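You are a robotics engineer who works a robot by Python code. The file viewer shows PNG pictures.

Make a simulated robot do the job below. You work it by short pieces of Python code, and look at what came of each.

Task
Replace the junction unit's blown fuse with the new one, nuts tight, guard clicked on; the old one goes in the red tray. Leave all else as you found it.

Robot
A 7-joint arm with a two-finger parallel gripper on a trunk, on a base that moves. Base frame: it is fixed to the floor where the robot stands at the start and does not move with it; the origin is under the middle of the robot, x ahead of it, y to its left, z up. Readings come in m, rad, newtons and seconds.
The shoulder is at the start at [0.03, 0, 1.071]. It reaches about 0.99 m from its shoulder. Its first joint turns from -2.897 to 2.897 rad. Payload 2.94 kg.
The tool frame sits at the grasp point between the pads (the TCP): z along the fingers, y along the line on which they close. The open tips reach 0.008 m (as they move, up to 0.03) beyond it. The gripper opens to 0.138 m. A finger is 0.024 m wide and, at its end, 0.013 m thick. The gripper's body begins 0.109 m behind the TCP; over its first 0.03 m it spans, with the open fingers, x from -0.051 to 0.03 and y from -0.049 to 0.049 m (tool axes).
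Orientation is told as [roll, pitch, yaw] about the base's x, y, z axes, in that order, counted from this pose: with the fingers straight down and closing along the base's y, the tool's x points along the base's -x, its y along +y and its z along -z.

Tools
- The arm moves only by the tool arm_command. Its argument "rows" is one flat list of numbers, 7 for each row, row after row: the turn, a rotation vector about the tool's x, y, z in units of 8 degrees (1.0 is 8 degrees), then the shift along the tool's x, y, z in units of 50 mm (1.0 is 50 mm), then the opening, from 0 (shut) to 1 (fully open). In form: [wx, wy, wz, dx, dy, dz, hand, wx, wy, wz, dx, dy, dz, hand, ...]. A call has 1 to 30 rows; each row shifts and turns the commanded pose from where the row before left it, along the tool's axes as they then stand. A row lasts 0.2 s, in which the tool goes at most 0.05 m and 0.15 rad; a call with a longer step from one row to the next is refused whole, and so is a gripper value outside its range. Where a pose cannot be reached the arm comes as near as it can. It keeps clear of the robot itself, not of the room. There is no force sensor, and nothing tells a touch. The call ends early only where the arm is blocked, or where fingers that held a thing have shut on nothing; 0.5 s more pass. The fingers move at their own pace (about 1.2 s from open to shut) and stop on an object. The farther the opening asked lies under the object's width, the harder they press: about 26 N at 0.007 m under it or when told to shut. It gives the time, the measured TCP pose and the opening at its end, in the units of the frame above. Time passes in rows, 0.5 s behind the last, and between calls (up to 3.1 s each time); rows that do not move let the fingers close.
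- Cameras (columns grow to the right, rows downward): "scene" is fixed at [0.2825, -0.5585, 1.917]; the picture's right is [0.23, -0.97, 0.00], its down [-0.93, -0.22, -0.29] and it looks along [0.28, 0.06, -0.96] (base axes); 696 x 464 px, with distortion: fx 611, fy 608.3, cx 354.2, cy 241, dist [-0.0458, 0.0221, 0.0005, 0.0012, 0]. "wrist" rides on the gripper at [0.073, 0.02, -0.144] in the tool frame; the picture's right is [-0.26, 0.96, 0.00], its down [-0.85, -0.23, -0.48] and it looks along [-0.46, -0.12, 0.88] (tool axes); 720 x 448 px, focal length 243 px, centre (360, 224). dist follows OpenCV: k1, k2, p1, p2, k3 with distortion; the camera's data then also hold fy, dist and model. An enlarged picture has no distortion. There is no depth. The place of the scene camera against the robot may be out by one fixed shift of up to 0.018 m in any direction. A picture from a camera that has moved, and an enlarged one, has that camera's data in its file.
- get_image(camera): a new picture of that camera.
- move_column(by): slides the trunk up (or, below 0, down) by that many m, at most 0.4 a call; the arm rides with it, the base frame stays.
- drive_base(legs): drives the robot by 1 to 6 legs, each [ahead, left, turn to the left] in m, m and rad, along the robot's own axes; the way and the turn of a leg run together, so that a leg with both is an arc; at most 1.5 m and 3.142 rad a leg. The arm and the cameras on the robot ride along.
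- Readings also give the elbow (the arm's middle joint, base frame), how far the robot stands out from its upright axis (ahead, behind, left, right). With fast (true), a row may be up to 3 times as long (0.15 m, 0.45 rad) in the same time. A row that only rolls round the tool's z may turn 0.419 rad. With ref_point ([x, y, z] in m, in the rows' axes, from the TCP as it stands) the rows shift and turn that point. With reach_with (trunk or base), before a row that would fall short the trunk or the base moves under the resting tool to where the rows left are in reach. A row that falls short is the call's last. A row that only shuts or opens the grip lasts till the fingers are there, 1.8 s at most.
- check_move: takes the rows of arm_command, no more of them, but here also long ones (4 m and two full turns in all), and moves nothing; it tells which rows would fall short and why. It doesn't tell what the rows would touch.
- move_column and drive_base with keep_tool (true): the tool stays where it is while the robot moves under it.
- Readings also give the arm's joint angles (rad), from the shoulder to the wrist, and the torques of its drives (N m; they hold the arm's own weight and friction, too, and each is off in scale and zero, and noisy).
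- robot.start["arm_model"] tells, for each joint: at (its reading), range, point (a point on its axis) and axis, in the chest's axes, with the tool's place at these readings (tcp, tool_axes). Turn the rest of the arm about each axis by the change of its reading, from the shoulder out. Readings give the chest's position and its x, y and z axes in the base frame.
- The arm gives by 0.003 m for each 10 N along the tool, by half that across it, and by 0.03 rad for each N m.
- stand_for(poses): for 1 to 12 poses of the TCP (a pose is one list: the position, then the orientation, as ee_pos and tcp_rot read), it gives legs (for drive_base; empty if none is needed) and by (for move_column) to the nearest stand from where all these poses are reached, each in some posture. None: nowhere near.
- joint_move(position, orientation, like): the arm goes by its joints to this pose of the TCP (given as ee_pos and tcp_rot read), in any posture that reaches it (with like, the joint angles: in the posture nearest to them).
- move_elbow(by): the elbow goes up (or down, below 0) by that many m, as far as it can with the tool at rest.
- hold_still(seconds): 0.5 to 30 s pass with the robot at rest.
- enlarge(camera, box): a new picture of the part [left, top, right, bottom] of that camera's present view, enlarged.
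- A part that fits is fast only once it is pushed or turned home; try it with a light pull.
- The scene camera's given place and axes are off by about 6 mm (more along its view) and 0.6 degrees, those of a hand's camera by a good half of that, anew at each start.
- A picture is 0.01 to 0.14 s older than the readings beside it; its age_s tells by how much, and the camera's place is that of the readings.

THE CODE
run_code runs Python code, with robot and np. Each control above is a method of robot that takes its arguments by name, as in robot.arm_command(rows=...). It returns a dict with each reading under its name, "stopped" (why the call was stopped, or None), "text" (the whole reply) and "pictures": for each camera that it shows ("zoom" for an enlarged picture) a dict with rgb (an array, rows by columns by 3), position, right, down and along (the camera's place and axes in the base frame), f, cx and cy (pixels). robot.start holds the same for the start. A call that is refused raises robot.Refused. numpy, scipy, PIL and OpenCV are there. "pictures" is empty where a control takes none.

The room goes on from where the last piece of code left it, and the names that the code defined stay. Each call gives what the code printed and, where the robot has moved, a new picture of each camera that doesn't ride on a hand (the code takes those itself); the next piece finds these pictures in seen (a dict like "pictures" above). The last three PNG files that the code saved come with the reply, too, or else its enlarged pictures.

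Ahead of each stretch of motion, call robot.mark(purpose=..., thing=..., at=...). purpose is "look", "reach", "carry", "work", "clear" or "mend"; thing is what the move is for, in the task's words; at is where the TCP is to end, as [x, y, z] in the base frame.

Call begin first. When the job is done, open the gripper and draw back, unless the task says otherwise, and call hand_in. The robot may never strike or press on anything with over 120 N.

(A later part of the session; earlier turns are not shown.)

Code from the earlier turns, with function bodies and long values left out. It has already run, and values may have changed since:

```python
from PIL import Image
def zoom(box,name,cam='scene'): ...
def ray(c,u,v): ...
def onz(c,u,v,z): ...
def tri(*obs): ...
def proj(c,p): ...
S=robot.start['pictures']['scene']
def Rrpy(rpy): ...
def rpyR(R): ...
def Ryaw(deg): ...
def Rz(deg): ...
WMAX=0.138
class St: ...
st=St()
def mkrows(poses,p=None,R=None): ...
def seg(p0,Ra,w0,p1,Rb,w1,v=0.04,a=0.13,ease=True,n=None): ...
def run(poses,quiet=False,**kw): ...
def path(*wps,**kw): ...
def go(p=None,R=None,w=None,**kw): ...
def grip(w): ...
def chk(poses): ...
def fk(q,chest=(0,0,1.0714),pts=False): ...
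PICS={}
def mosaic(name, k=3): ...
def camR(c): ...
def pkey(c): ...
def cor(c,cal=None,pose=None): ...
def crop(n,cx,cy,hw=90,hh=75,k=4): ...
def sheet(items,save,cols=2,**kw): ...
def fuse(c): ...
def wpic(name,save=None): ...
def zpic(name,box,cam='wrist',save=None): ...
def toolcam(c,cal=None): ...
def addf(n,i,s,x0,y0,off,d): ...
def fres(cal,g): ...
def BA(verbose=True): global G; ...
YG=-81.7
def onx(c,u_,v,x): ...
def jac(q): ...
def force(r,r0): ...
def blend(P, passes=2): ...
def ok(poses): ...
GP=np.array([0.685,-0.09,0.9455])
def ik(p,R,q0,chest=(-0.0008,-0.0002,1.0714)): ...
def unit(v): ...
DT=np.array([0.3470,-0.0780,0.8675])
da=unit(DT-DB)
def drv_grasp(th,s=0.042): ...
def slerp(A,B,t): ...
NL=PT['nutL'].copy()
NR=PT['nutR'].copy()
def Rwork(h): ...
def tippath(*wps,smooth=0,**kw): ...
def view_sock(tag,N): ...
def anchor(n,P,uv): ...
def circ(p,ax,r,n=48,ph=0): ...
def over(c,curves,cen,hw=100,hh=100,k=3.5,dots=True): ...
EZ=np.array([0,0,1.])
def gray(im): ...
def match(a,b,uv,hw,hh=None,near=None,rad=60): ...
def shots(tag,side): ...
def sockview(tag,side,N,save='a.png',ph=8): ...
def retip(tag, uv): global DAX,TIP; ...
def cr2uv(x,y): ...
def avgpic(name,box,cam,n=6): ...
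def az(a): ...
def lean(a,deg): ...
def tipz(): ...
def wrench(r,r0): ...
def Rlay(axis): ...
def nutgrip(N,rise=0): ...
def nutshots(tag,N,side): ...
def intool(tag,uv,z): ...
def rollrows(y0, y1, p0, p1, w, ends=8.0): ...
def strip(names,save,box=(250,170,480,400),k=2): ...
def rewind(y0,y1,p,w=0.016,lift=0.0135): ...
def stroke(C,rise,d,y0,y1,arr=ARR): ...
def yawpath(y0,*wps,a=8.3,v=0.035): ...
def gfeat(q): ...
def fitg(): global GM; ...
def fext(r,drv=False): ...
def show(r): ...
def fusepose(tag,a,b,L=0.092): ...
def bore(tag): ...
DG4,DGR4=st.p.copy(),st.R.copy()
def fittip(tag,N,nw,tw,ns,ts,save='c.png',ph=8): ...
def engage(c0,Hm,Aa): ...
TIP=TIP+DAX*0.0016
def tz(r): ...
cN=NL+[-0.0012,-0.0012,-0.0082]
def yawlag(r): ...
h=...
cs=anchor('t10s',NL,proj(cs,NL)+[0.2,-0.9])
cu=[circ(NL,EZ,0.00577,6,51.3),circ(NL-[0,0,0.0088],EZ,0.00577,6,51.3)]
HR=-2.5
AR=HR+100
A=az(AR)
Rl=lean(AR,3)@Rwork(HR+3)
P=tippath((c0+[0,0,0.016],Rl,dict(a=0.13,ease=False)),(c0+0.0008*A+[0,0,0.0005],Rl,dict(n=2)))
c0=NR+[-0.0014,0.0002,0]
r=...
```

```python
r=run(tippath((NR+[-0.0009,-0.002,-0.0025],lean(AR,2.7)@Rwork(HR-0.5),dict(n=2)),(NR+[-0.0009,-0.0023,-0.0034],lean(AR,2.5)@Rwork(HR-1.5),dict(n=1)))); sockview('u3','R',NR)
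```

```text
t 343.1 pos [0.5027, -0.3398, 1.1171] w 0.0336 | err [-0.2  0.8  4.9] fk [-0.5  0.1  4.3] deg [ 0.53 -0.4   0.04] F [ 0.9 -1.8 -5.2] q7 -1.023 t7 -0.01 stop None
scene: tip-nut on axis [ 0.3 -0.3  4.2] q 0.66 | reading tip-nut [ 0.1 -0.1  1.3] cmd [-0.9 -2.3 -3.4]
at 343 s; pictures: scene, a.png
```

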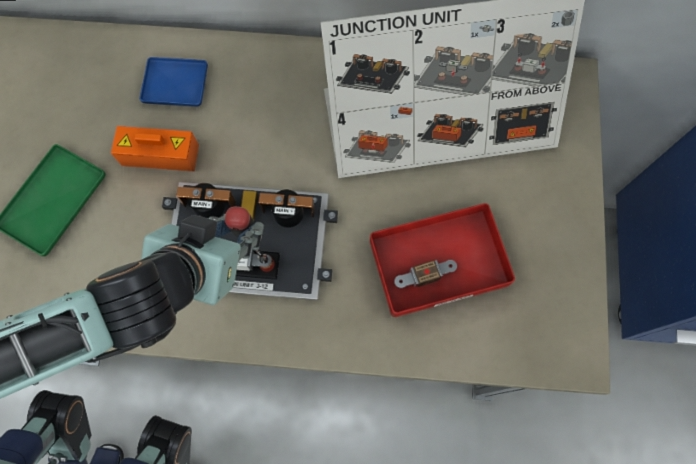

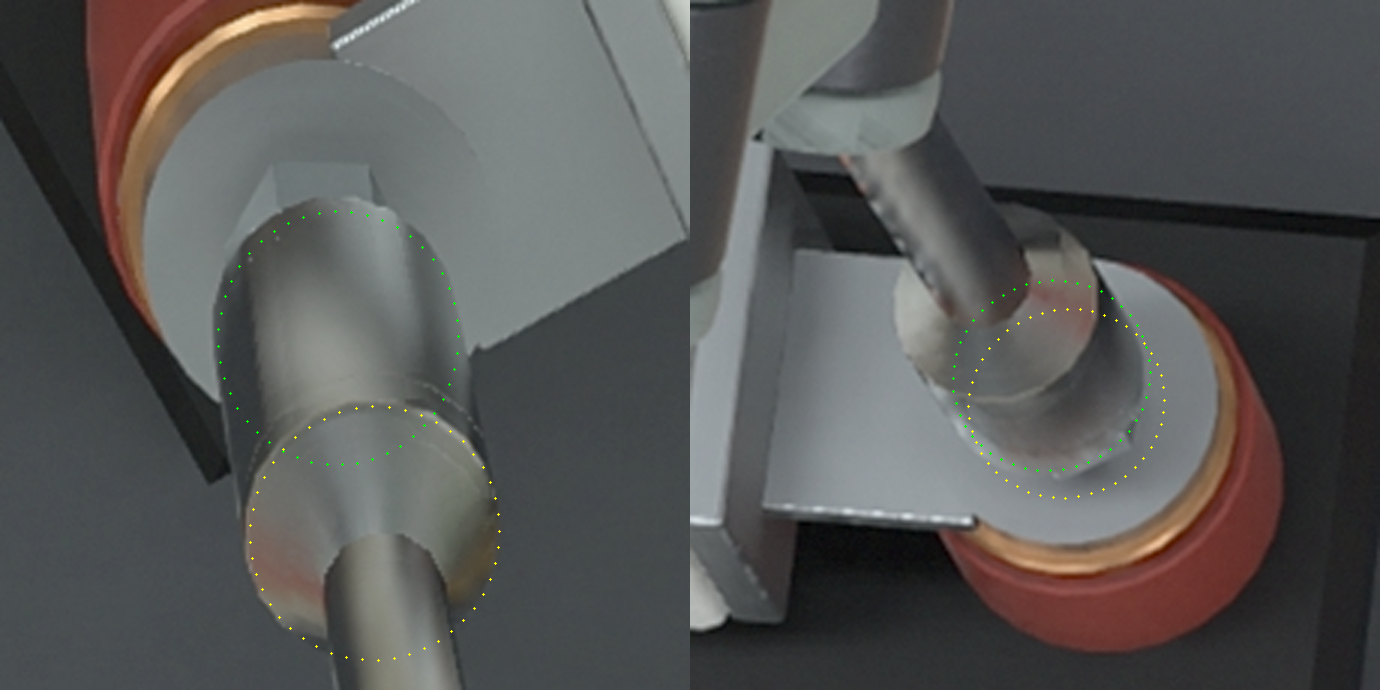

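```python
r=run(tippath((NR+[-0.0009,-0.0029,-0.0034],lean(AR,2.2)@Rwork(-1.0),dict(n=2)))); sockview('u4','R',NR)
```

```text
t 343.7 pos [0.5029, -0.3429, 1.1135] w 0.0336 | err [-0.2  0.   1.3] fk [-0.4  0.3  2.1] deg [ 0.75 -0.25 -0.18] F [ 0.9 -2.3 -0.9] q7 -1.089 t7 -0.03 stop None
scene: tip-nut on axis [ 0.9 -1.   3.4] q 0.62 | reading tip-nut [-0.   0.3 -1.9] cmd [-0.9 -2.9 -3.4]
at 344 s; pictures: scene, a.png
```

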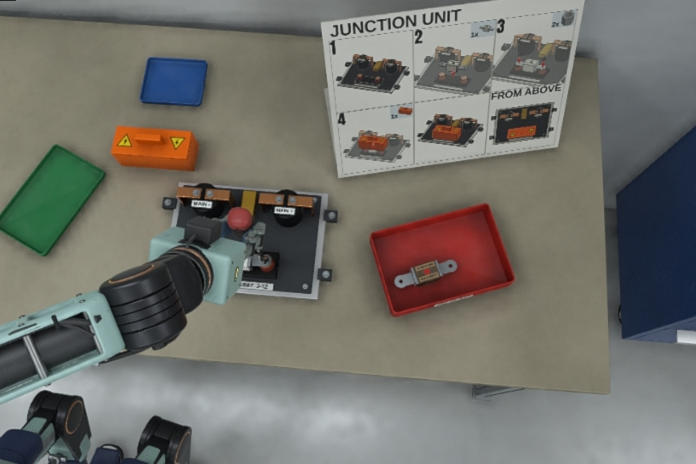

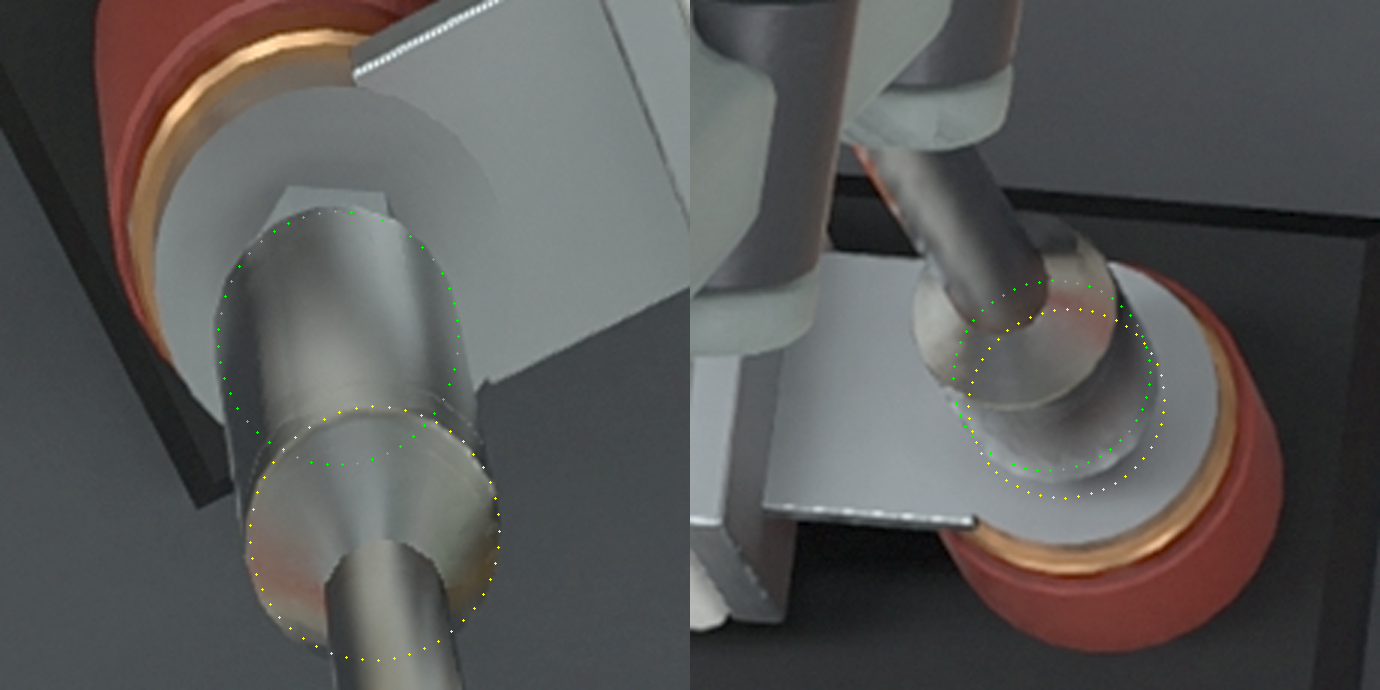

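```python
cN=NR+[-0.0008,-0.0005,-0.0084]; h=-1.5
r=run(tippath((cN+[0,-0.0006,0.003],lean(AR,0.7)@Rwork(h),dict(n=1)),(cN,Rwork(h),dict(n=2)))); print(tipz()-NR,tz(r))
if tipz()[2]-NR[2]<-0.0038:
    for h in (-50,-68,-78,-85,-90):
        r=run(tippath((cN,Rwork(h),dict(a=0.11,ease=False)))); T=tz(r); print('  h',h,T,tipz()-NR)
        if abs(T[3])>0.97 or r['width']>0.0343 or yawlag(r)>1.9 or tipz()[2]-NR[2]>-0.0025: break
zpic('d_u5',[215,60,535,259],save='b.png'); sockview('u5','R',NR)
```

```text
t 344.6 pos [0.5047, -0.3487, 1.1088] w 0.0336 | err [ 0.5 -0.7  1.4] fk [-0.7 -0.8  2.5] deg [ 0.29  0.07 -0.21] F [-1.3 -0.3 -0.1] q7 -1.08 t7 -0.04 stop None
[-0.0004  0.0004 -0.0074] [-0.7789 -0.2902  0.0913  0.049 ]
t 346.6 pos [0.5083, -0.3391, 1.1088] w 0.0336 | err [-0.3 -1.4  1.4] fk [-0.1 -1.   2.1] deg [ 0.34 -0.1   0.62] F [-0.6 -2.3  2.3] q7 0.368 t7 0.29 stop None
  h -50 [-0.2732 -1.3695  2.2621 -0.4885] [-0.0002  0.0004 -0.0077]
t 347.5 pos [0.5119, -0.3358, 1.1089] w 0.0336 | err [-0.2 -0.5  1.5] fk [-0.1  0.2  2.2] deg [ 0.36 -0.06  1.03] F [-1.9 -1.3  2.7] q7 0.827 t7 0.53 stop None
  h -68 [-0.6334 -1.0079  2.6887 -0.7505] [-0.0002  0.0006 -0.0074]
t 348.2 pos [0.5154, -0.3333, 1.1084] w 0.0336 | err [1.  1.1 1. ] fk [-0.8 -0.4  1.7] deg [ 0.43 -0.    1.57] F [-2.7 -2.1  3.1] q7 0.995 t7 0.67 stop None
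  h -78 [-0.8961 -1.6534  2.9643 -0.9434] [ 0.0003  0.0023 -0.0068]
t 348.9 pos [0.5177, -0.3338, 1.1085] w 0.0336 | err [1.7 0.3 1.1] fk [-0.1 -0.   1.5] deg [0.54 0.   1.6 ] F [-2.4 -2.6  2.6] q7 1.098 t7 0.74 stop None
  h -85 [-0.6334 -1.9799  2.4388 -0.9791] [ 0.0007  0.0028 -0.0077]
scene: tip-nut on axis [ 1.4 -1.5  4.2] q 0.69 | reading tip-nut [ 0.7  2.8 -7.7] cmd [-0.8 -0.5 -8.4]
at 349 s; pictures: scene, b.png, a.png
```

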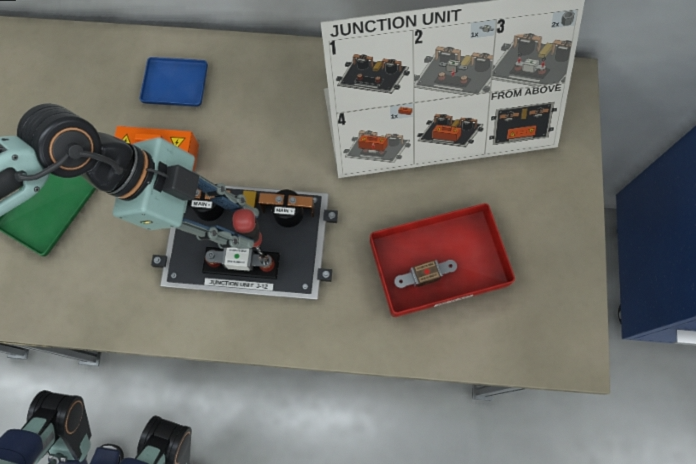

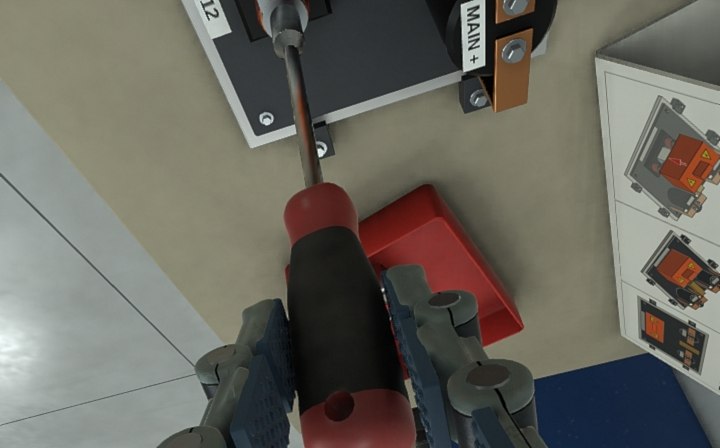

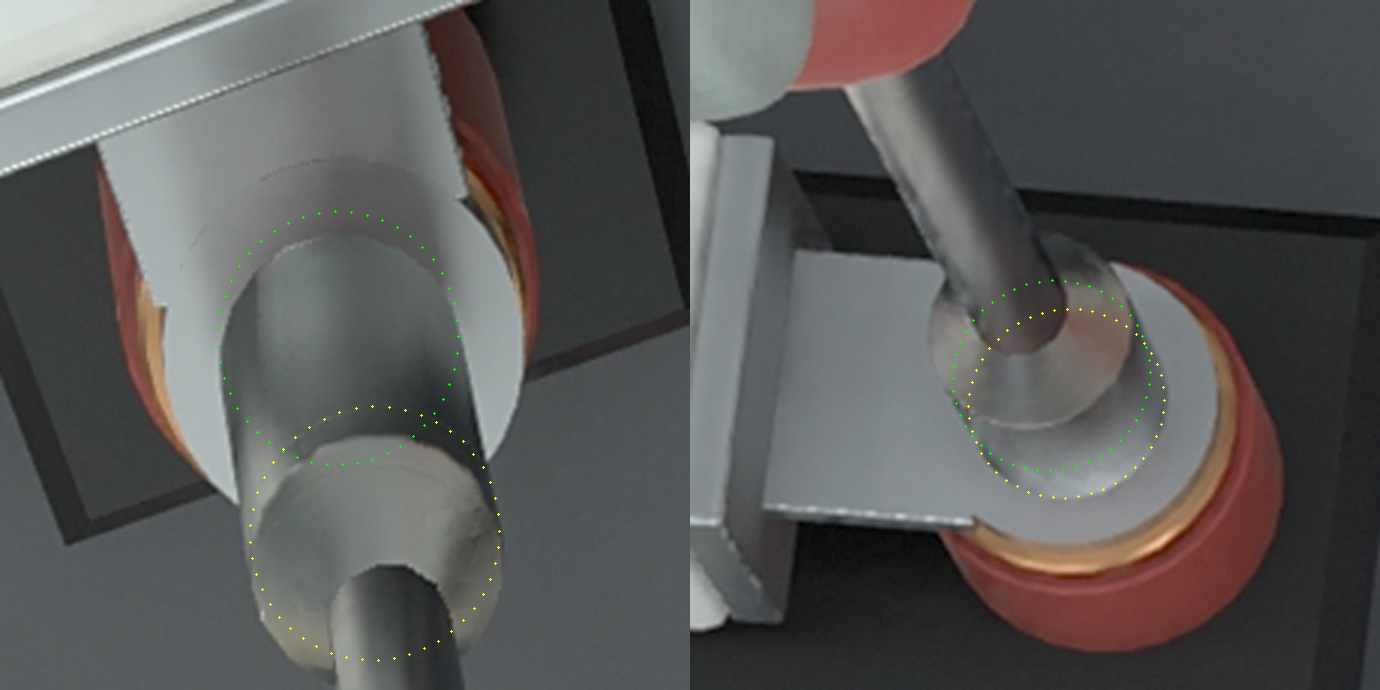

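```python
robot.mark(purpose='clear',thing='right nut',at=(st.p+[0,0,0.028]).tolist())
r=run(tippath((cN+[0,-0.0008,0.0005],Rwork(h+3.3),dict(n=1)),(cN+[0,-0.0008,0.004],None,dict(n=1)),(cN+[0,-0.0008,0.028],None,dict(n=2)))); view_sock('u6',NR)
d,q=match('t10w','u6w',(372,255),30,near=(372,272),rad=25); print(d,q)
retip('u6w',np.array([360,183])+d if q>0.6 else (361,202))
RL=Rlay(da); tL=DT+[0.0003,-0.003,0.0004]; print(tL-RL@TIP,DG4)
P=tippath((st.p+st.R@TIP+[-0.015,0.02,0.02],slerp(st.R,RL,0.1)),(tL+[0.008,-0.008,0.04],slerp(st.R,RL,0.97)),(tL+[0,0,0.008],RL,dict(n=2)),(tL+[0,0,0.0],RL,dict(n=2)),ease=False,smooth=1,a=0.12)
if ok(P) and 0.032<r['width']<0.035:
    robot.mark(purpose='carry',thing='nut driver',at=P[-1][0].tolist())
    r1=run(P); zpic('d_lay2',[215,60,535,259],save='c.png')
```

```text
t 350.0 pos [0.5148, -0.3363, 1.1361] w 0.0336 | err [-0.4 -1.3  0.7] fk [-0.8 -1.3  1.6] deg [ 0.19  0.03 -0.07] F [ 0.8 -0.8 -1. ] q7 1.045 t7 0.02 stop None
pred tip w [360.  193.8] nut w [358.3421 122.2637] tip s [344.6824 250.6325] nut s [352.6201 269.1256]
[ 1.254  -0.3119] 0.6902730464935303
tip moved [ 1.5  0.8 -1. ]
[ 0.3809 -0.2776  0.8907] [ 0.381  -0.275   0.8896]
t 353.7 pos [0.3813, -0.2779, 0.8918] w 0.0336 | err [ 0.4 -0.3  1.1] fk [-0.5  0.1  0.9] deg [ 0.3  -0.13 -0.21] F [-0.1  0.1  0.4] q7 0.295 t7 0.03 stop None
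at 354 s; pictures: scene, a.png, b.png, c.png
```

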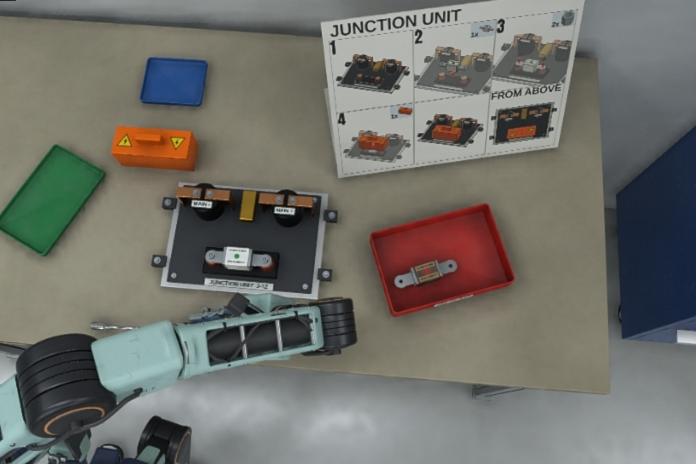

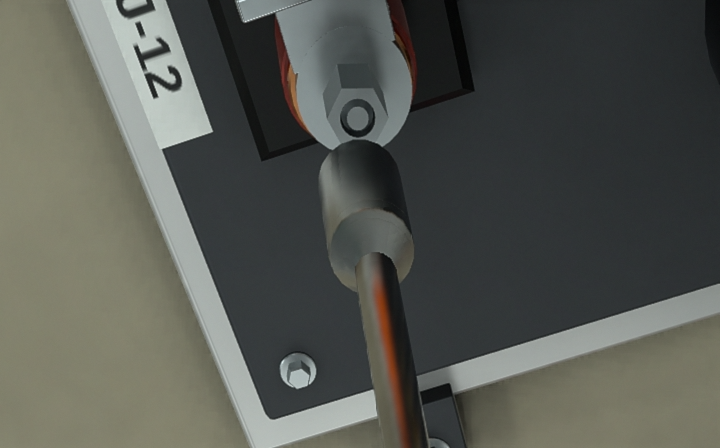

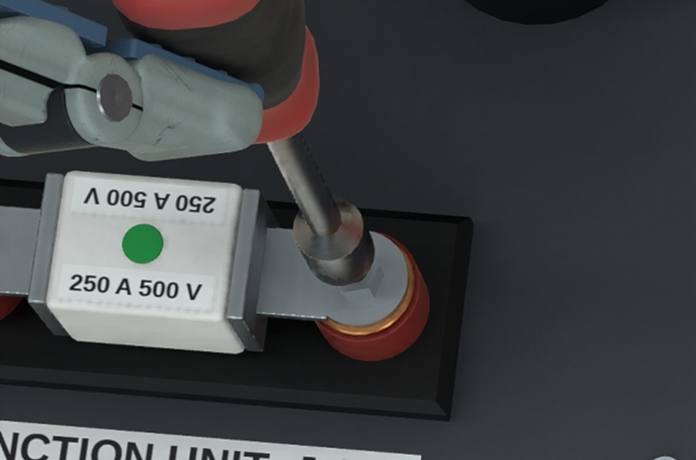

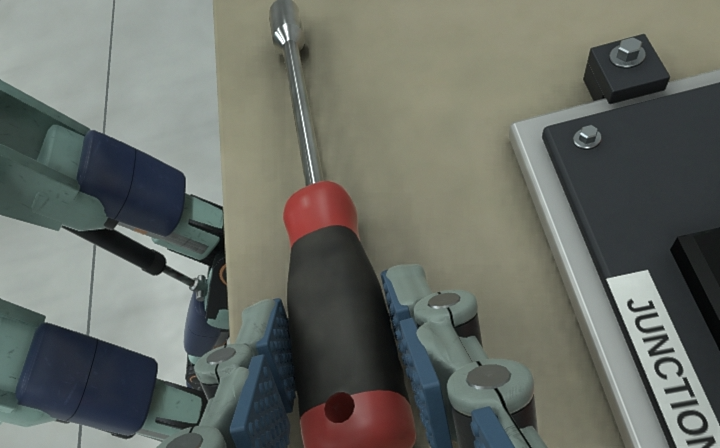

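```python
r=go(st.p-[0,0,0.0012])
robot.mark(purpose='clear',thing='nut driver',at=(st.p+[0,0,0.045]).tolist())
grip(0.05)
gG=GP+[-0.001,-0.0003,-0.0012]; Rg=Ryaw(YG)
robot.mark(purpose='reach',thing='guard',at=gG.tolist())
P=blend(path((st.p+[0.002,0,0.045],slerp(st.R,Rg,0.05),0.05,dict(n=2)),([0.47,-0.225,0.99],slerp(st.R,Rg,0.45),0.046,dict(n=3)),(gG+[-0.008,-0.005,0.055],Rg,0.036,dict(v=0.04)),(gG+[0,0,0.02],Rg,0.034,dict(n=2)),(gG,Rg,0.034,dict(n=2)),ease=False),1)
GB=[305,160,425,270]
if ok(P):
    r=run(P); zpic('g_back',GB); Image.fromarray(np.hstack([PICS[a]['rgb'] for a in ('g_rel','g_back')])).save('a.png')
    zpic('s_f3',[195,228,290,291],'scene','b.png')
```

```text
t 354.4 pos [0.3815, -0.2779, 0.8913] w 0.0336 | err [ 0.6 -0.3  1.8] fk [0.3 0.6 1.6] deg [ 0.41 -0.11 -0.09] F [-0.1  0.3  0.1] q7 0.295 t7 0.01 stop None
t 354.9 pos [0.3816, -0.2779, 0.8913] w 0.0497 | err [ 0.7 -0.3  1.8] fk [0.3 0.6 1.6] deg [ 0.41 -0.11 -0.09] F [-0.1  0.1  0.3] q7 0.295 t7 0.07 stop None
t 358.4 pos [0.6836, -0.0906, 0.9487] w 0.034 | err [-0.4 -0.3  4.4] fk [-0.4 -0.   4. ] deg [ 0.28  0.1  -0.23] F [ 1.1  0.1 -0.9] q7 1.168 t7 0.04 stop None
at 358 s; pictures: scene, a.png, b.png
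```

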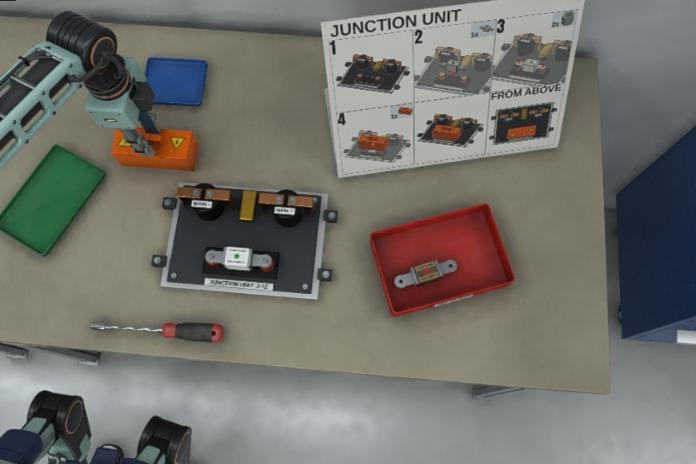

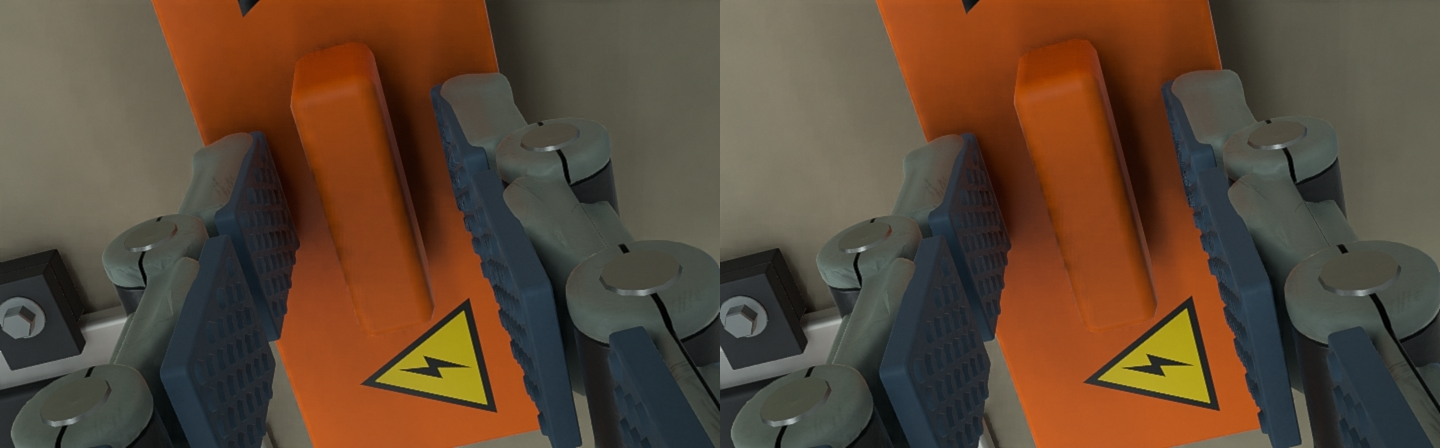

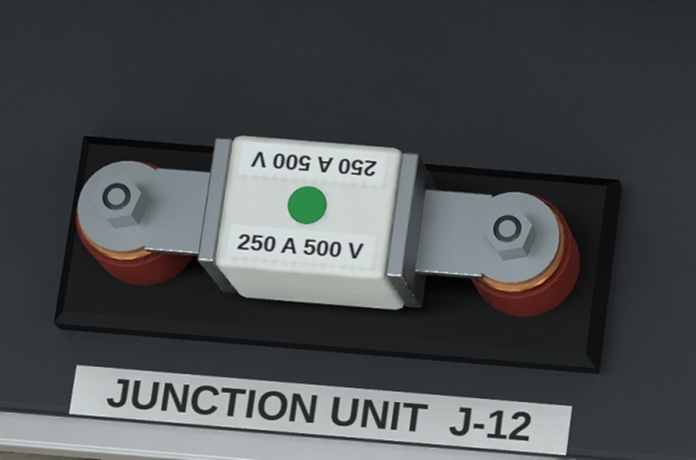

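```python
r=run([(st.p-[0,0,0.001],st.R,0.024),(st.p-[0,0,0.001],st.R,0.0),(st.p-[0,0,0.001],st.R,0.0)]); zpic('g_h',GB)
GS=np.array([0.5117,-0.3022,0.9615])
robot.mark(purpose='carry',thing='guard',at=GS.tolist())
P=blend(path(([st.p[0],st.p[1],1.04],None,None,dict(v=0.025)),([GS[0],GS[1],1.04],None,None,dict(v=0.04)),(GS+[0,0,0.058],None,None,dict(n=2)),ease=False),1)
if 0.012<r['width']<0.016 and ok(P):
    r=run(P); zpic('g_h1',GB); wpic('g_h1all','b.png')
    print(PICS['g_h1']['tp'],PICS['g_shut2']['tp'],PICS['g_pull2']['tp'],match('g_shut2','g_h1',(340,100),50),match('g_shut2','g_h1',(400,375),28))
    Image.fromarray(np.hstack([PICS[a]['rgb'] for a in ('g_shut2','g_h1')])).save('a.png')
```

```text
t 359.6 pos [0.6833, -0.0904, 0.9466] w 0.0139 | err [-0.7 -0.1  3.3] fk [-0.3 -0.9  3. ] deg [ 0.16  0.08 -0.23] F [ 0.1  0.2 -0.9] q7 1.169 t7 0.02 stop None
t 362.7 pos [0.5101, -0.3027, 1.0205] w 0.0139 | err [-1.6 -0.5  1. ] fk [-0.6 -0.1  0.9] deg [ 0.16  0.08 -0.23] F [-0.1 -0.   1.5] q7 0.696 t7 0.09 stop None
[ 0.5099 -0.3023  1.0202] [ 0.5115 -0.3016  0.9616] [ 0.5118 -0.3012  0.975 ] (array([-0.0289, -1.6869]), 0.9828365445137024) (array([-1.5531, -0.0795]), 0.9858699440956116)
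at 363 s; pictures: scene, b.png, a.png
```

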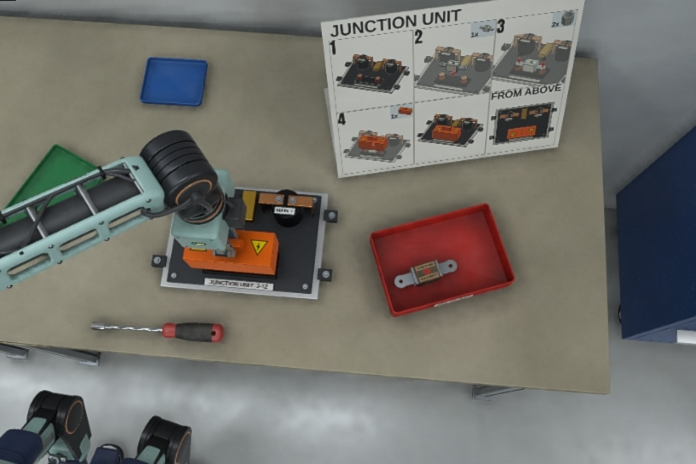

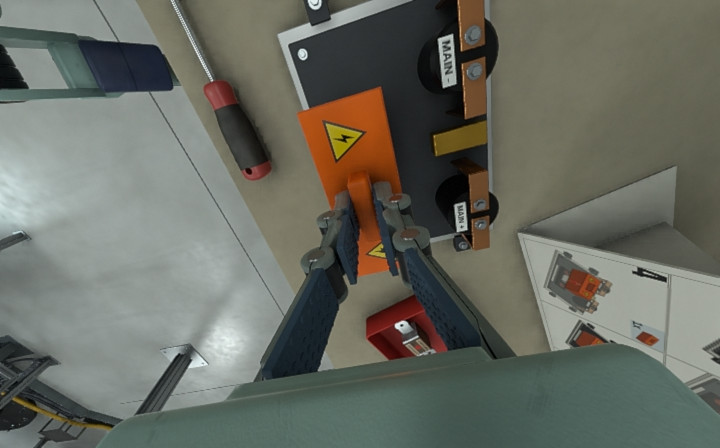

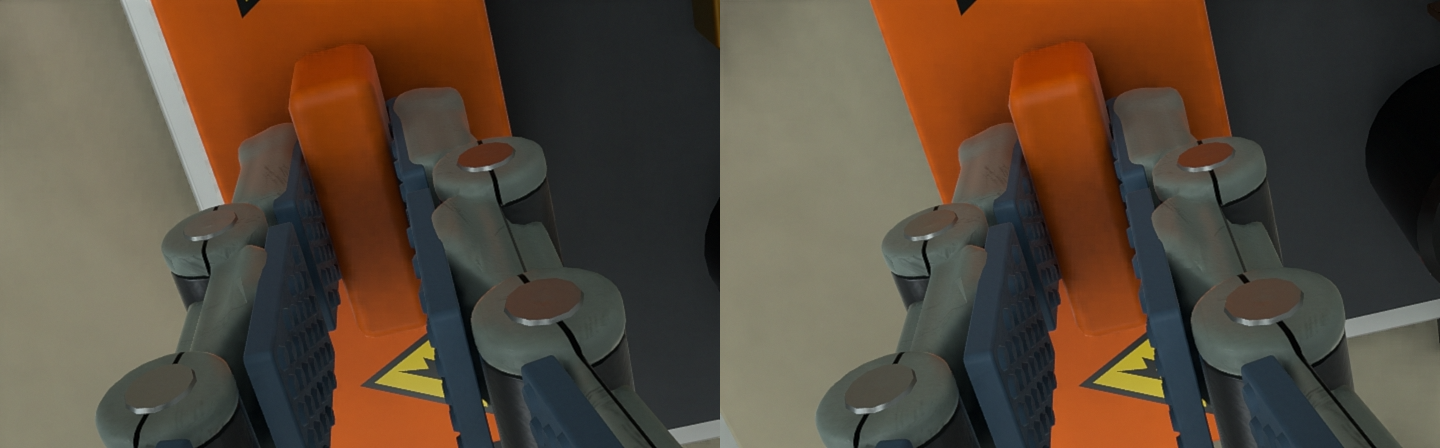

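```python
GS=np.array([0.5122,-0.3019,0.9615])
r=go(GS+[0,0,0.013],v=0.016); zpic('g_h2',GB); zpic('s_h2',[170,200,310,293],'scene')
for uv in ((460,265),(520,370),(135,335)):
    d,q=match('s','s_h2',uv,35,near=uv,rad=20); print(d,q,onz(cor('s_h2'),*(uv+d),0.94)-onz(cor('s'),*uv,0.94))
print(PICS['g_h2']['tp'])
Image.fromarray(np.hstack([PICS[a]['rgb'] for a in ('g_pull2','g_h2')])).save('a.png')
```

```text
t 363.8 pos [0.5106, -0.3028, 0.9764] w 0.0139 | err [-1.6 -0.9  1.9] fk [-0.7 -1.2  1.1] deg [ 0.16  0.08 -0.23] F [0.2 0.  0.9] q7 0.684 t7 0.02 stop None
[ 0.0913 -0.7079] 0.9881606698036194 [0.0002 0.     0.    ]
[-0.2259  0.3909] 0.9930635094642639 [-0.0001  0.      0.    ]
[-0.6914 -1.3753] 0.9840437769889832 [0.0004 0.0004 0.    ]
[ 0.511  -0.3019  0.9756]
at 364 s; pictures: scene, a.png
```

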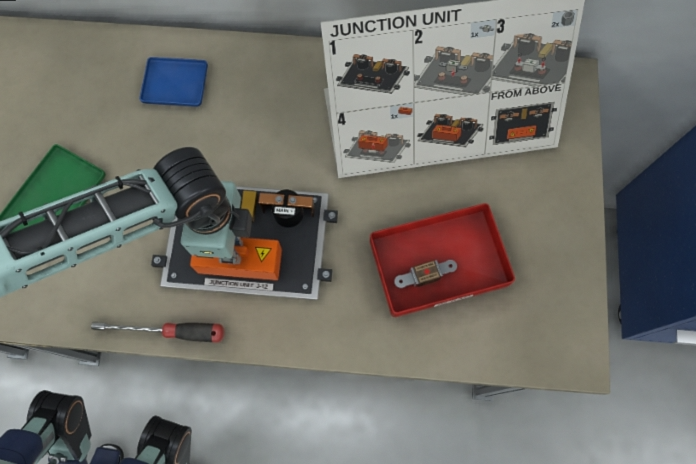

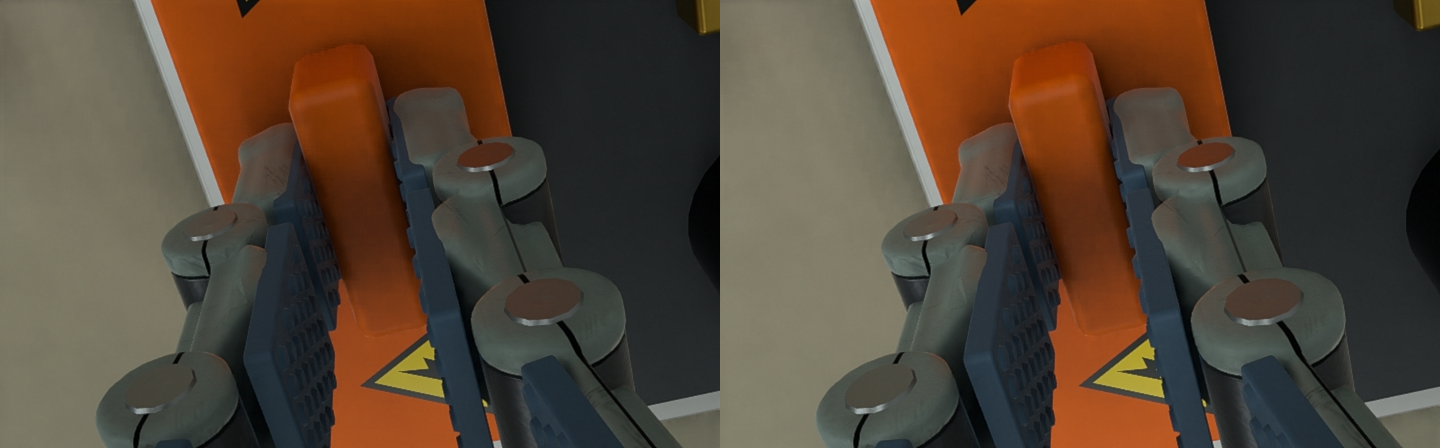

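```python
def gpos(tag):
    zpic(tag,[80,170,350,350],'scene'); zpic(tag+'z',[230,225,320,285],'scene'); zpic(tag+'w',GB)
    return [np.round(match('s0',tag,uv,hw,near=uv,rad=12)[0],2) for uv,hw in (((476,218),26),((505,272),18),((578,296),14))]
robot.mark(purpose='work',thing='guard',at=GS.tolist())
r=go(GS+[0,0,-0.002],v=0.005); print(gpos('gp1'))
if r['ee_pos'][2]<0.9665:
    r=go(GS+[0,0,-0.009],v=0.0035); print(gpos('gp2'),match('gp1z','gp2z',(255,235),70,near=(255,235),rad=20))
    Image.fromarray(np.hstack([PICS[a]['rgb'] for a in ('gp1w','gp2w')])).save('a.png'); Image.fromarray(np.hstack([PICS[a]['rgb'] for a in ('gp1z','gp2z')])).save('b.png')
```

```text
t 364.9 pos [0.5122, -0.3024, 0.9618] w 0.0139 | err [ 0.  -0.5  2.3] fk [-0.2 -0.7  1.2] deg [ 0.16  0.08 -0.23] F [ 0.5 -0.4 -3.2] q7 0.681 t7 0.08 stop None
[array([-0.82, -0.16]), array([-0.78, -0.09]), array([0.01, 0.01])]
t 365.5 pos [0.5127, -0.3022, 0.961] w 0.0139 | err [ 0.5 -0.3  8.5] fk [ 0.8 -0.9  6.7] deg [ 0.17  0.02 -0.23] F [  0.6  -0.5 -12.7] q7 0.679 t7 0.05 stop None
[array([0.01, 0.16]), array([-0.11,  0.08]), array([0., 0.])] (array([2.2539, 1.312 ]), 0.9928117990493774)
at 366 s; pictures: scene, a.png, b.png
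```

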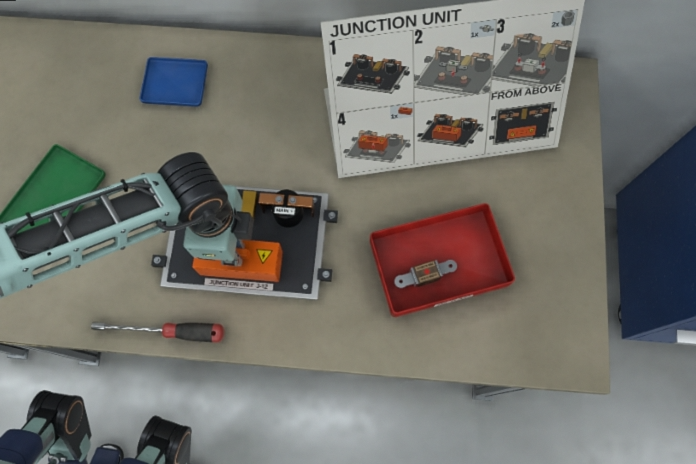

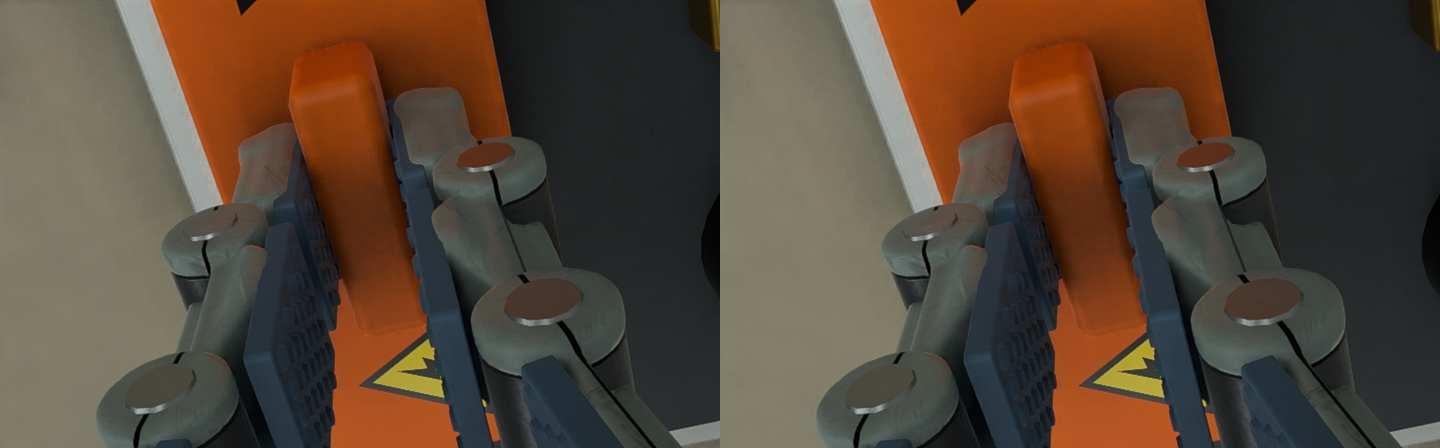

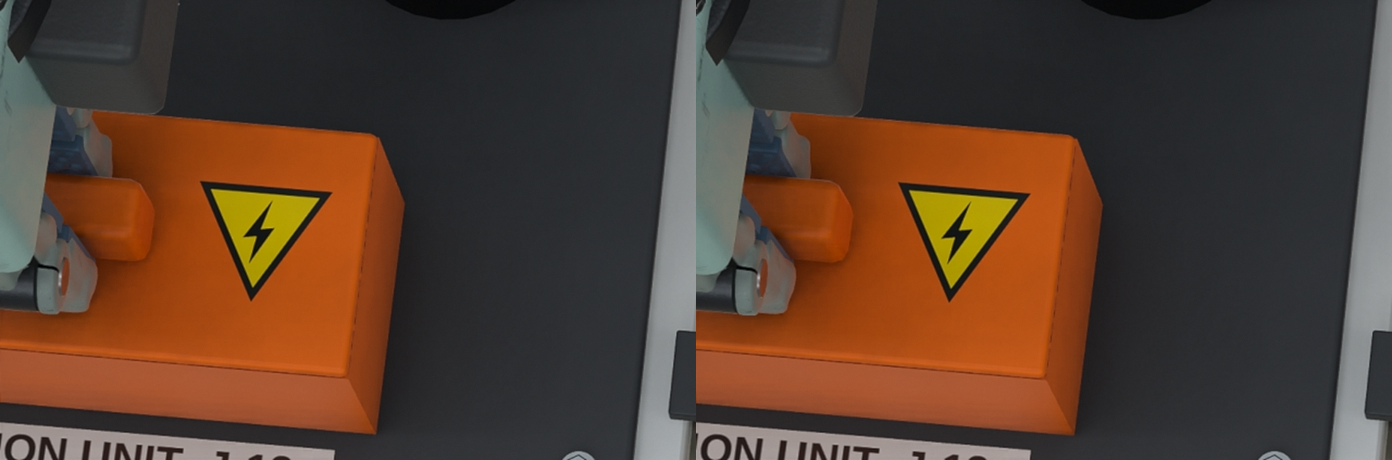

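```python
r=go(GS+[0,0,0.0018],v=0.004); print(gpos('gp3'),match('gp2z','gp3z',(255,235),70,near=(255,235),rad=20),match('gp2w','gp3w',(340,100),50))
Image.fromarray(np.hstack([PICS[a]['rgb'] for a in ('gp2w','gp3w')])).save('a.png')
```

```text
t 367.3 pos [0.5112, -0.3029, 0.9647] w 0.0139 | err [-1.  -1.   1.4] fk [-0.9 -0.3  0.9] deg [ 0.18 -0.03 -0.18] F [-0.5  0.3  0.6] q7 0.679 t7 0.04 stop None
[array([-1.42, -0.9 ]), array([-1.18, -0.21]), array([0.01, 0.01])] (array([-4.3847, -3.0372]), 0.9907315373420715) (array([-0.0543,  0.128 ]), 0.9954735636711121)
at 367 s; pictures: scene, a.png
```

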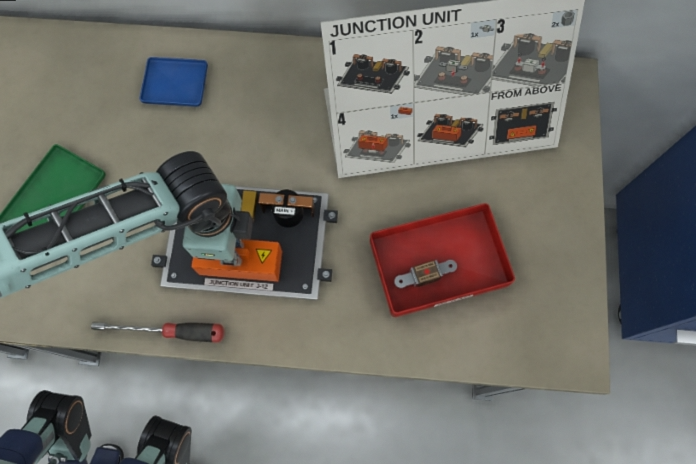

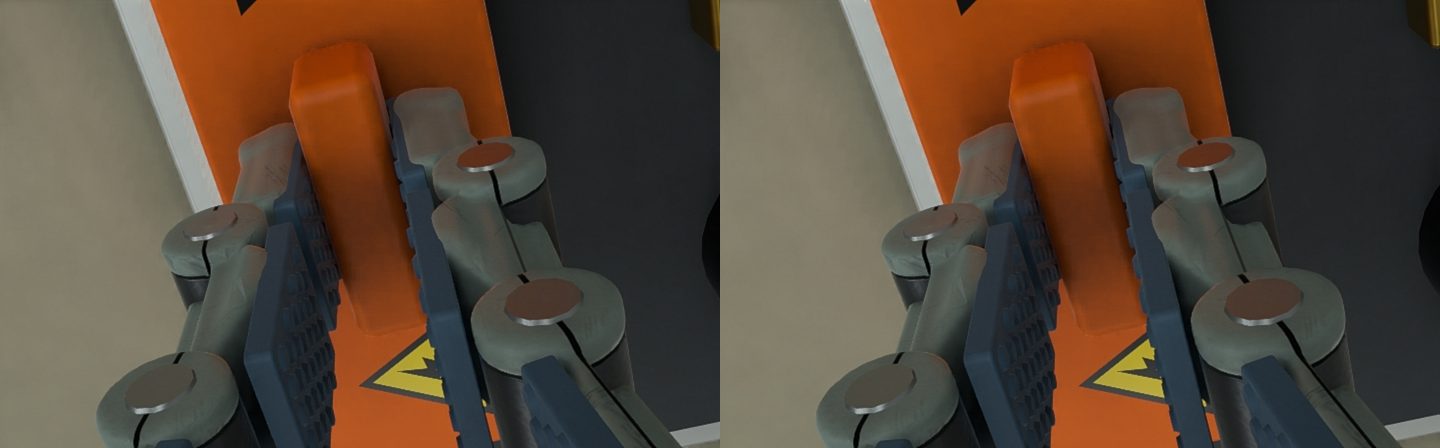

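```python
robot.mark(purpose='work',thing='guard',at=GS.tolist())
r=run(path((GS+[0,0,0.014],None,None,dict(n=2)),(GS+[0,0,0.014],None,None,dict(n=1)),(GS+[-0.0002,-0.0002,-0.002],None,None,dict(n=3,ease=False)),(GS+[-0.0002,-0.0002,-0.018],None,None,dict(n=4,ease=False))))
print(gpos('gp4'),match('gp2z','gp4z',(255,235),70,near=(255,235),rad=20),match('gp2w','gp4w',(340,100),50)); print(r['text'])
Image.fromarray(np.hstack([PICS[a]['rgb'] for a in ('gp2w','gp4w')])).save('a.png')
```

```text
t 369.5 pos [0.5112, -0.3025, 0.9608] w 0.0139 | err [-0.8 -0.4 17.3] fk [ 1.3 -1.3 14.8] deg [ 0.19 -0.55 -0.23] F [ -0.5  -0.7 -29.7] q7 0.677 t7 0.06 stop None
[array([-0.01,  0.08]), array([-0.04,  0.03]), array([0.01, 0.01])] (array([-0.056 , -0.2728]), 0.9958446025848389) (array([ 0.2944, -0.2711]), 0.9907451868057251)
clock: 369.5
ee_pos: [0.5112, -0.3025, 0.9608]
tcp_rot: [0.01, 0.002, -1.43]
width: 0.0139
joint angles: [0.288, 0.658, -0.431, 1.375, 0.288, 1.168, 0.677]
joint torques: [0.65, -2.14, -0.02, 1.88, -0.21, -0.06, 0.06]
elbow: [0.2572, -0.0829, 1.3382]
joints allow a turn about the tool's z of: [2.618, -4.363]
trunk travel left (down, up): [-0.291, 0.162]
robot x, y, heading: [-0.0032, -0.0018, -0.001]
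stands out: [0.563, 0.283, 0.283, 0.356]
chest position: [-0.0027, 0.0012, 1.0709]
chest axes: [[1.0, 0.0, 0.0022], [0.0, 1.0, -0.0014], [-0.0022, 0.0014, 1.0]]
at 370 s; pictures: scene, a.png
```

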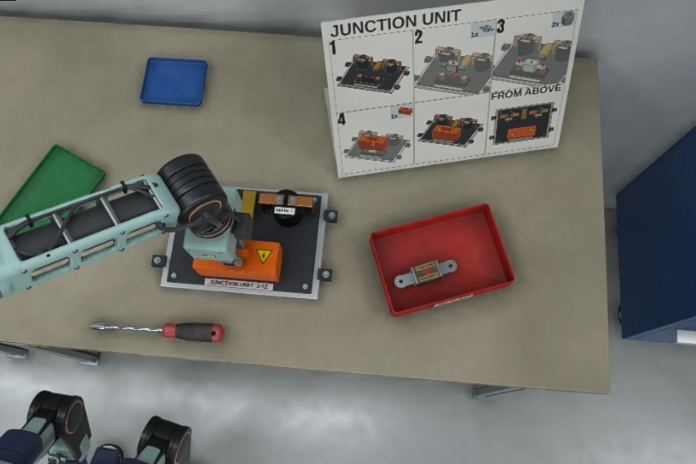

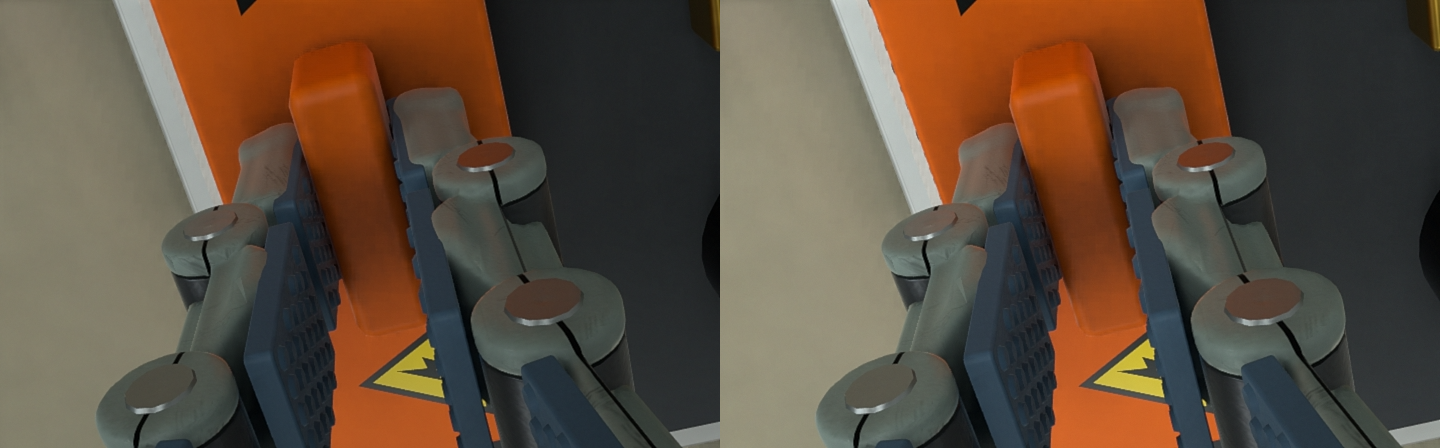

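```python
G0=GS+[-0.0001,-0.0002,0]
r=run([(G0+[0,0,z],st.R,0.0) for z in (-0.013,-0.008,-0.005,-0.003,-0.002)])
print(gpos('gp5'),match('gp4z','gp5z',(255,235),70,near=(255,235),rad=20))
for i,z in enumerate((-0.0008,0.0002)):
    r=run([(G0+[0,0,z],st.R,0.0)]*2); t='gp6%d'%i; g=gpos(t); m=match('gp4z',t+'z',(255,235),70,near=(255,235),rad=20); print(z,g,m,match('gp4w',t+'w',(340,100),50))
    if fext(r)[2]>2.5 or np.linalg.norm(m[0])>1: break
```

```text
t 370.6 pos [0.5113, -0.3025, 0.9608] w 0.0139 | err [-0.8 -0.4  1.3] fk [-0.1  0.6  0.8] deg [ 0.18 -0.44 -0.23] F [-3.2  1.7  0.2] q7 0.679 t7 -0.03 stop None
[array([-0.  ,  0.06]), array([-0.04,  0.03]), array([0.01, 0.  ])] (array([ 0.0141, -0.0527]), 0.9993454813957214)
t 371.1 pos [0.5113, -0.3025, 0.9608] w 0.0139 | err [-0.8 -0.4  0.1] fk [-0.  -0.6  0.3] deg [ 0.1  -0.28 -0.23] F [-3.1  0.5  2.3] q7 0.677 t7 0.02 stop None
-0.0008 [array([0.01, 0.07]), array([-0.06,  0.03]), array([0.01, 0.01])] (array([ 0.0531, -0.0239]), 0.9992914795875549) (array([-0.1559,  0.3302]), 0.9938628077507019)
t 371.6 pos [0.5114, -0.3025, 0.9608] w 0.0139 | err [-0.7 -0.4 -0.9] fk [-0.5 -0.4 -0.5] deg [ 0.1  -0.28 -0.23] F [-2.   2.2  5.5] q7 0.679 t7 0.08 stop None
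0.0002 [array([-0.  ,  0.06]), array([-0.04,  0.02]), array([0.01, 0.  ])] (array([ 0.0153, -0.056 ]), 0.9993121027946472) (array([-0.2112,  0.438 ]), 0.9931408762931824)
at 372 s; pictures: scene, 657_zoom.png, 658_zoom.png, 659_zoom.png
```

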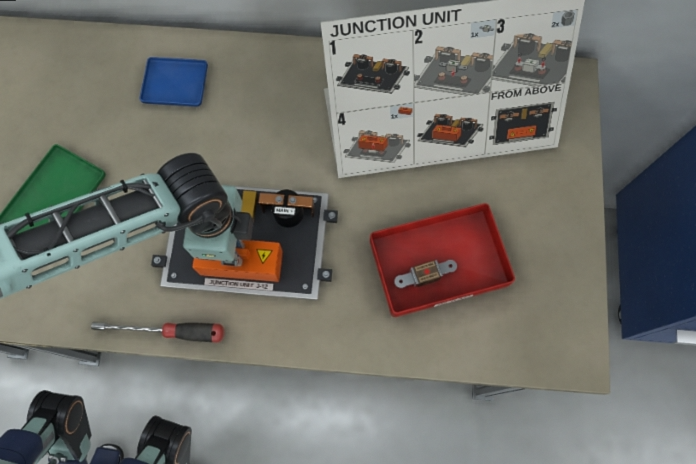

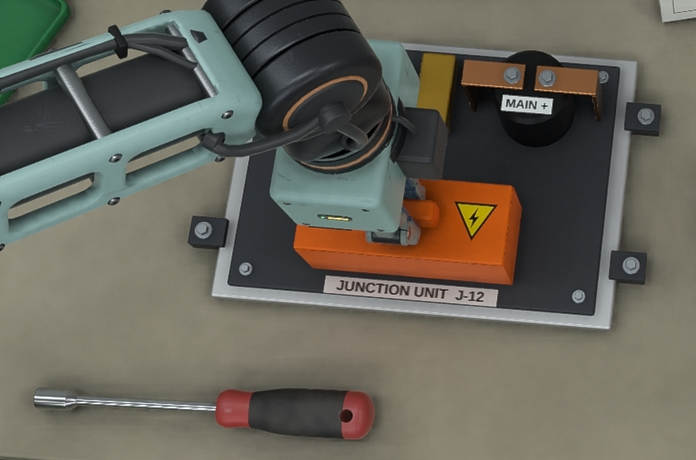

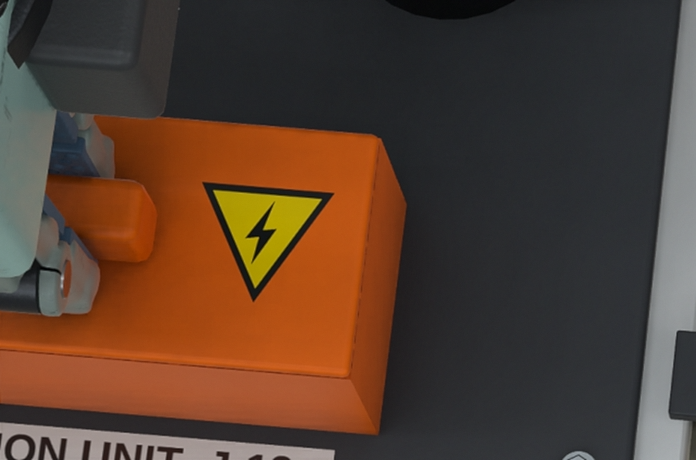

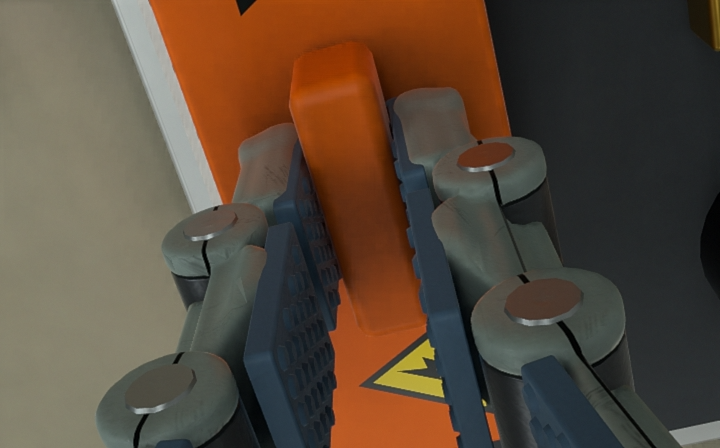

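```python
END=np.array([0.36,-0.31,1.09])
robot.mark(purpose='clear',thing='guard',at=END.tolist())
r=run([(G0+[0,0,-0.0016],st.R,0.0),(G0+[0,0,-0.0016],st.R,0.03)])
if r['width']>0.025:
    P=path((st.p+[0,0,0.05],None,0.04,dict(n=2)),(END,None,WMAX,dict(v=0.035)))
    P=P[:2]+blend(P,1)[2:]
    if ok(P): r=run(P)
print(gpos('gp7'),match('s0','gp7',(330,215),24,near=(330,215),rad=12))
Image.fromarray(PICS['gp7']['rgb']).save('a.png'); wpic('final','b.png')
fin=robot.get_image(camera='scene')['pictures']['scene']['rgb']
for k,uv,hw in (('red',(485,212),16),('red2',(397,308),14),('green',(58,152),14),('blue',(175,81),36),('sheet',(450,90),50),('driver',(200,331),22)): print(k,match(S['rgb'],fin,uv,hw,near=uv,rad=25))
```

```text
t 372.3 pos [0.5116, -0.3023, 0.9619] w 0.0301 | err [-0.5 -0.2  2. ] fk [-0.4 -0.4  1.8] deg [ 0.1  -0.28 -0.23] F [-0.3  0.  -0.2] q7 0.677 t7 0.11 stop None
t 375.0 pos [0.3595, -0.3105, 1.091] w 0.1383 | err [-0.5 -0.5  1. ] fk [ 0.2 -0.4  0.8] deg [ 0.46 -0.4  -0.12] F [ 0.2 -0.  -0.5] q7 0.562 t7 0.06 stop None
[array([0.01, 0.07]), array([-0.13,  0.  ]), array([ 0.  , -0.01])] (array([ 0.0266, -0.1067]), 0.8485130667686462)
red (array([ 0.0151, -0.0203]), 0.9990816712379456)
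red2 (array([0.0101, 0.0087]), 0.989605724811554)
green (array([ 0.0164, -0.0475]), 0.9980517625808716)
blue (array([-0.0187, -0.0161]), 0.998772144317627)
sheet (array([ 0.0025, -0.0026]), 0.999566912651062)
driver (array([ -9.2585, -17.52  ]), 0.5299030542373657)
at 375 s; pictures: scene, a.png, b.png
```

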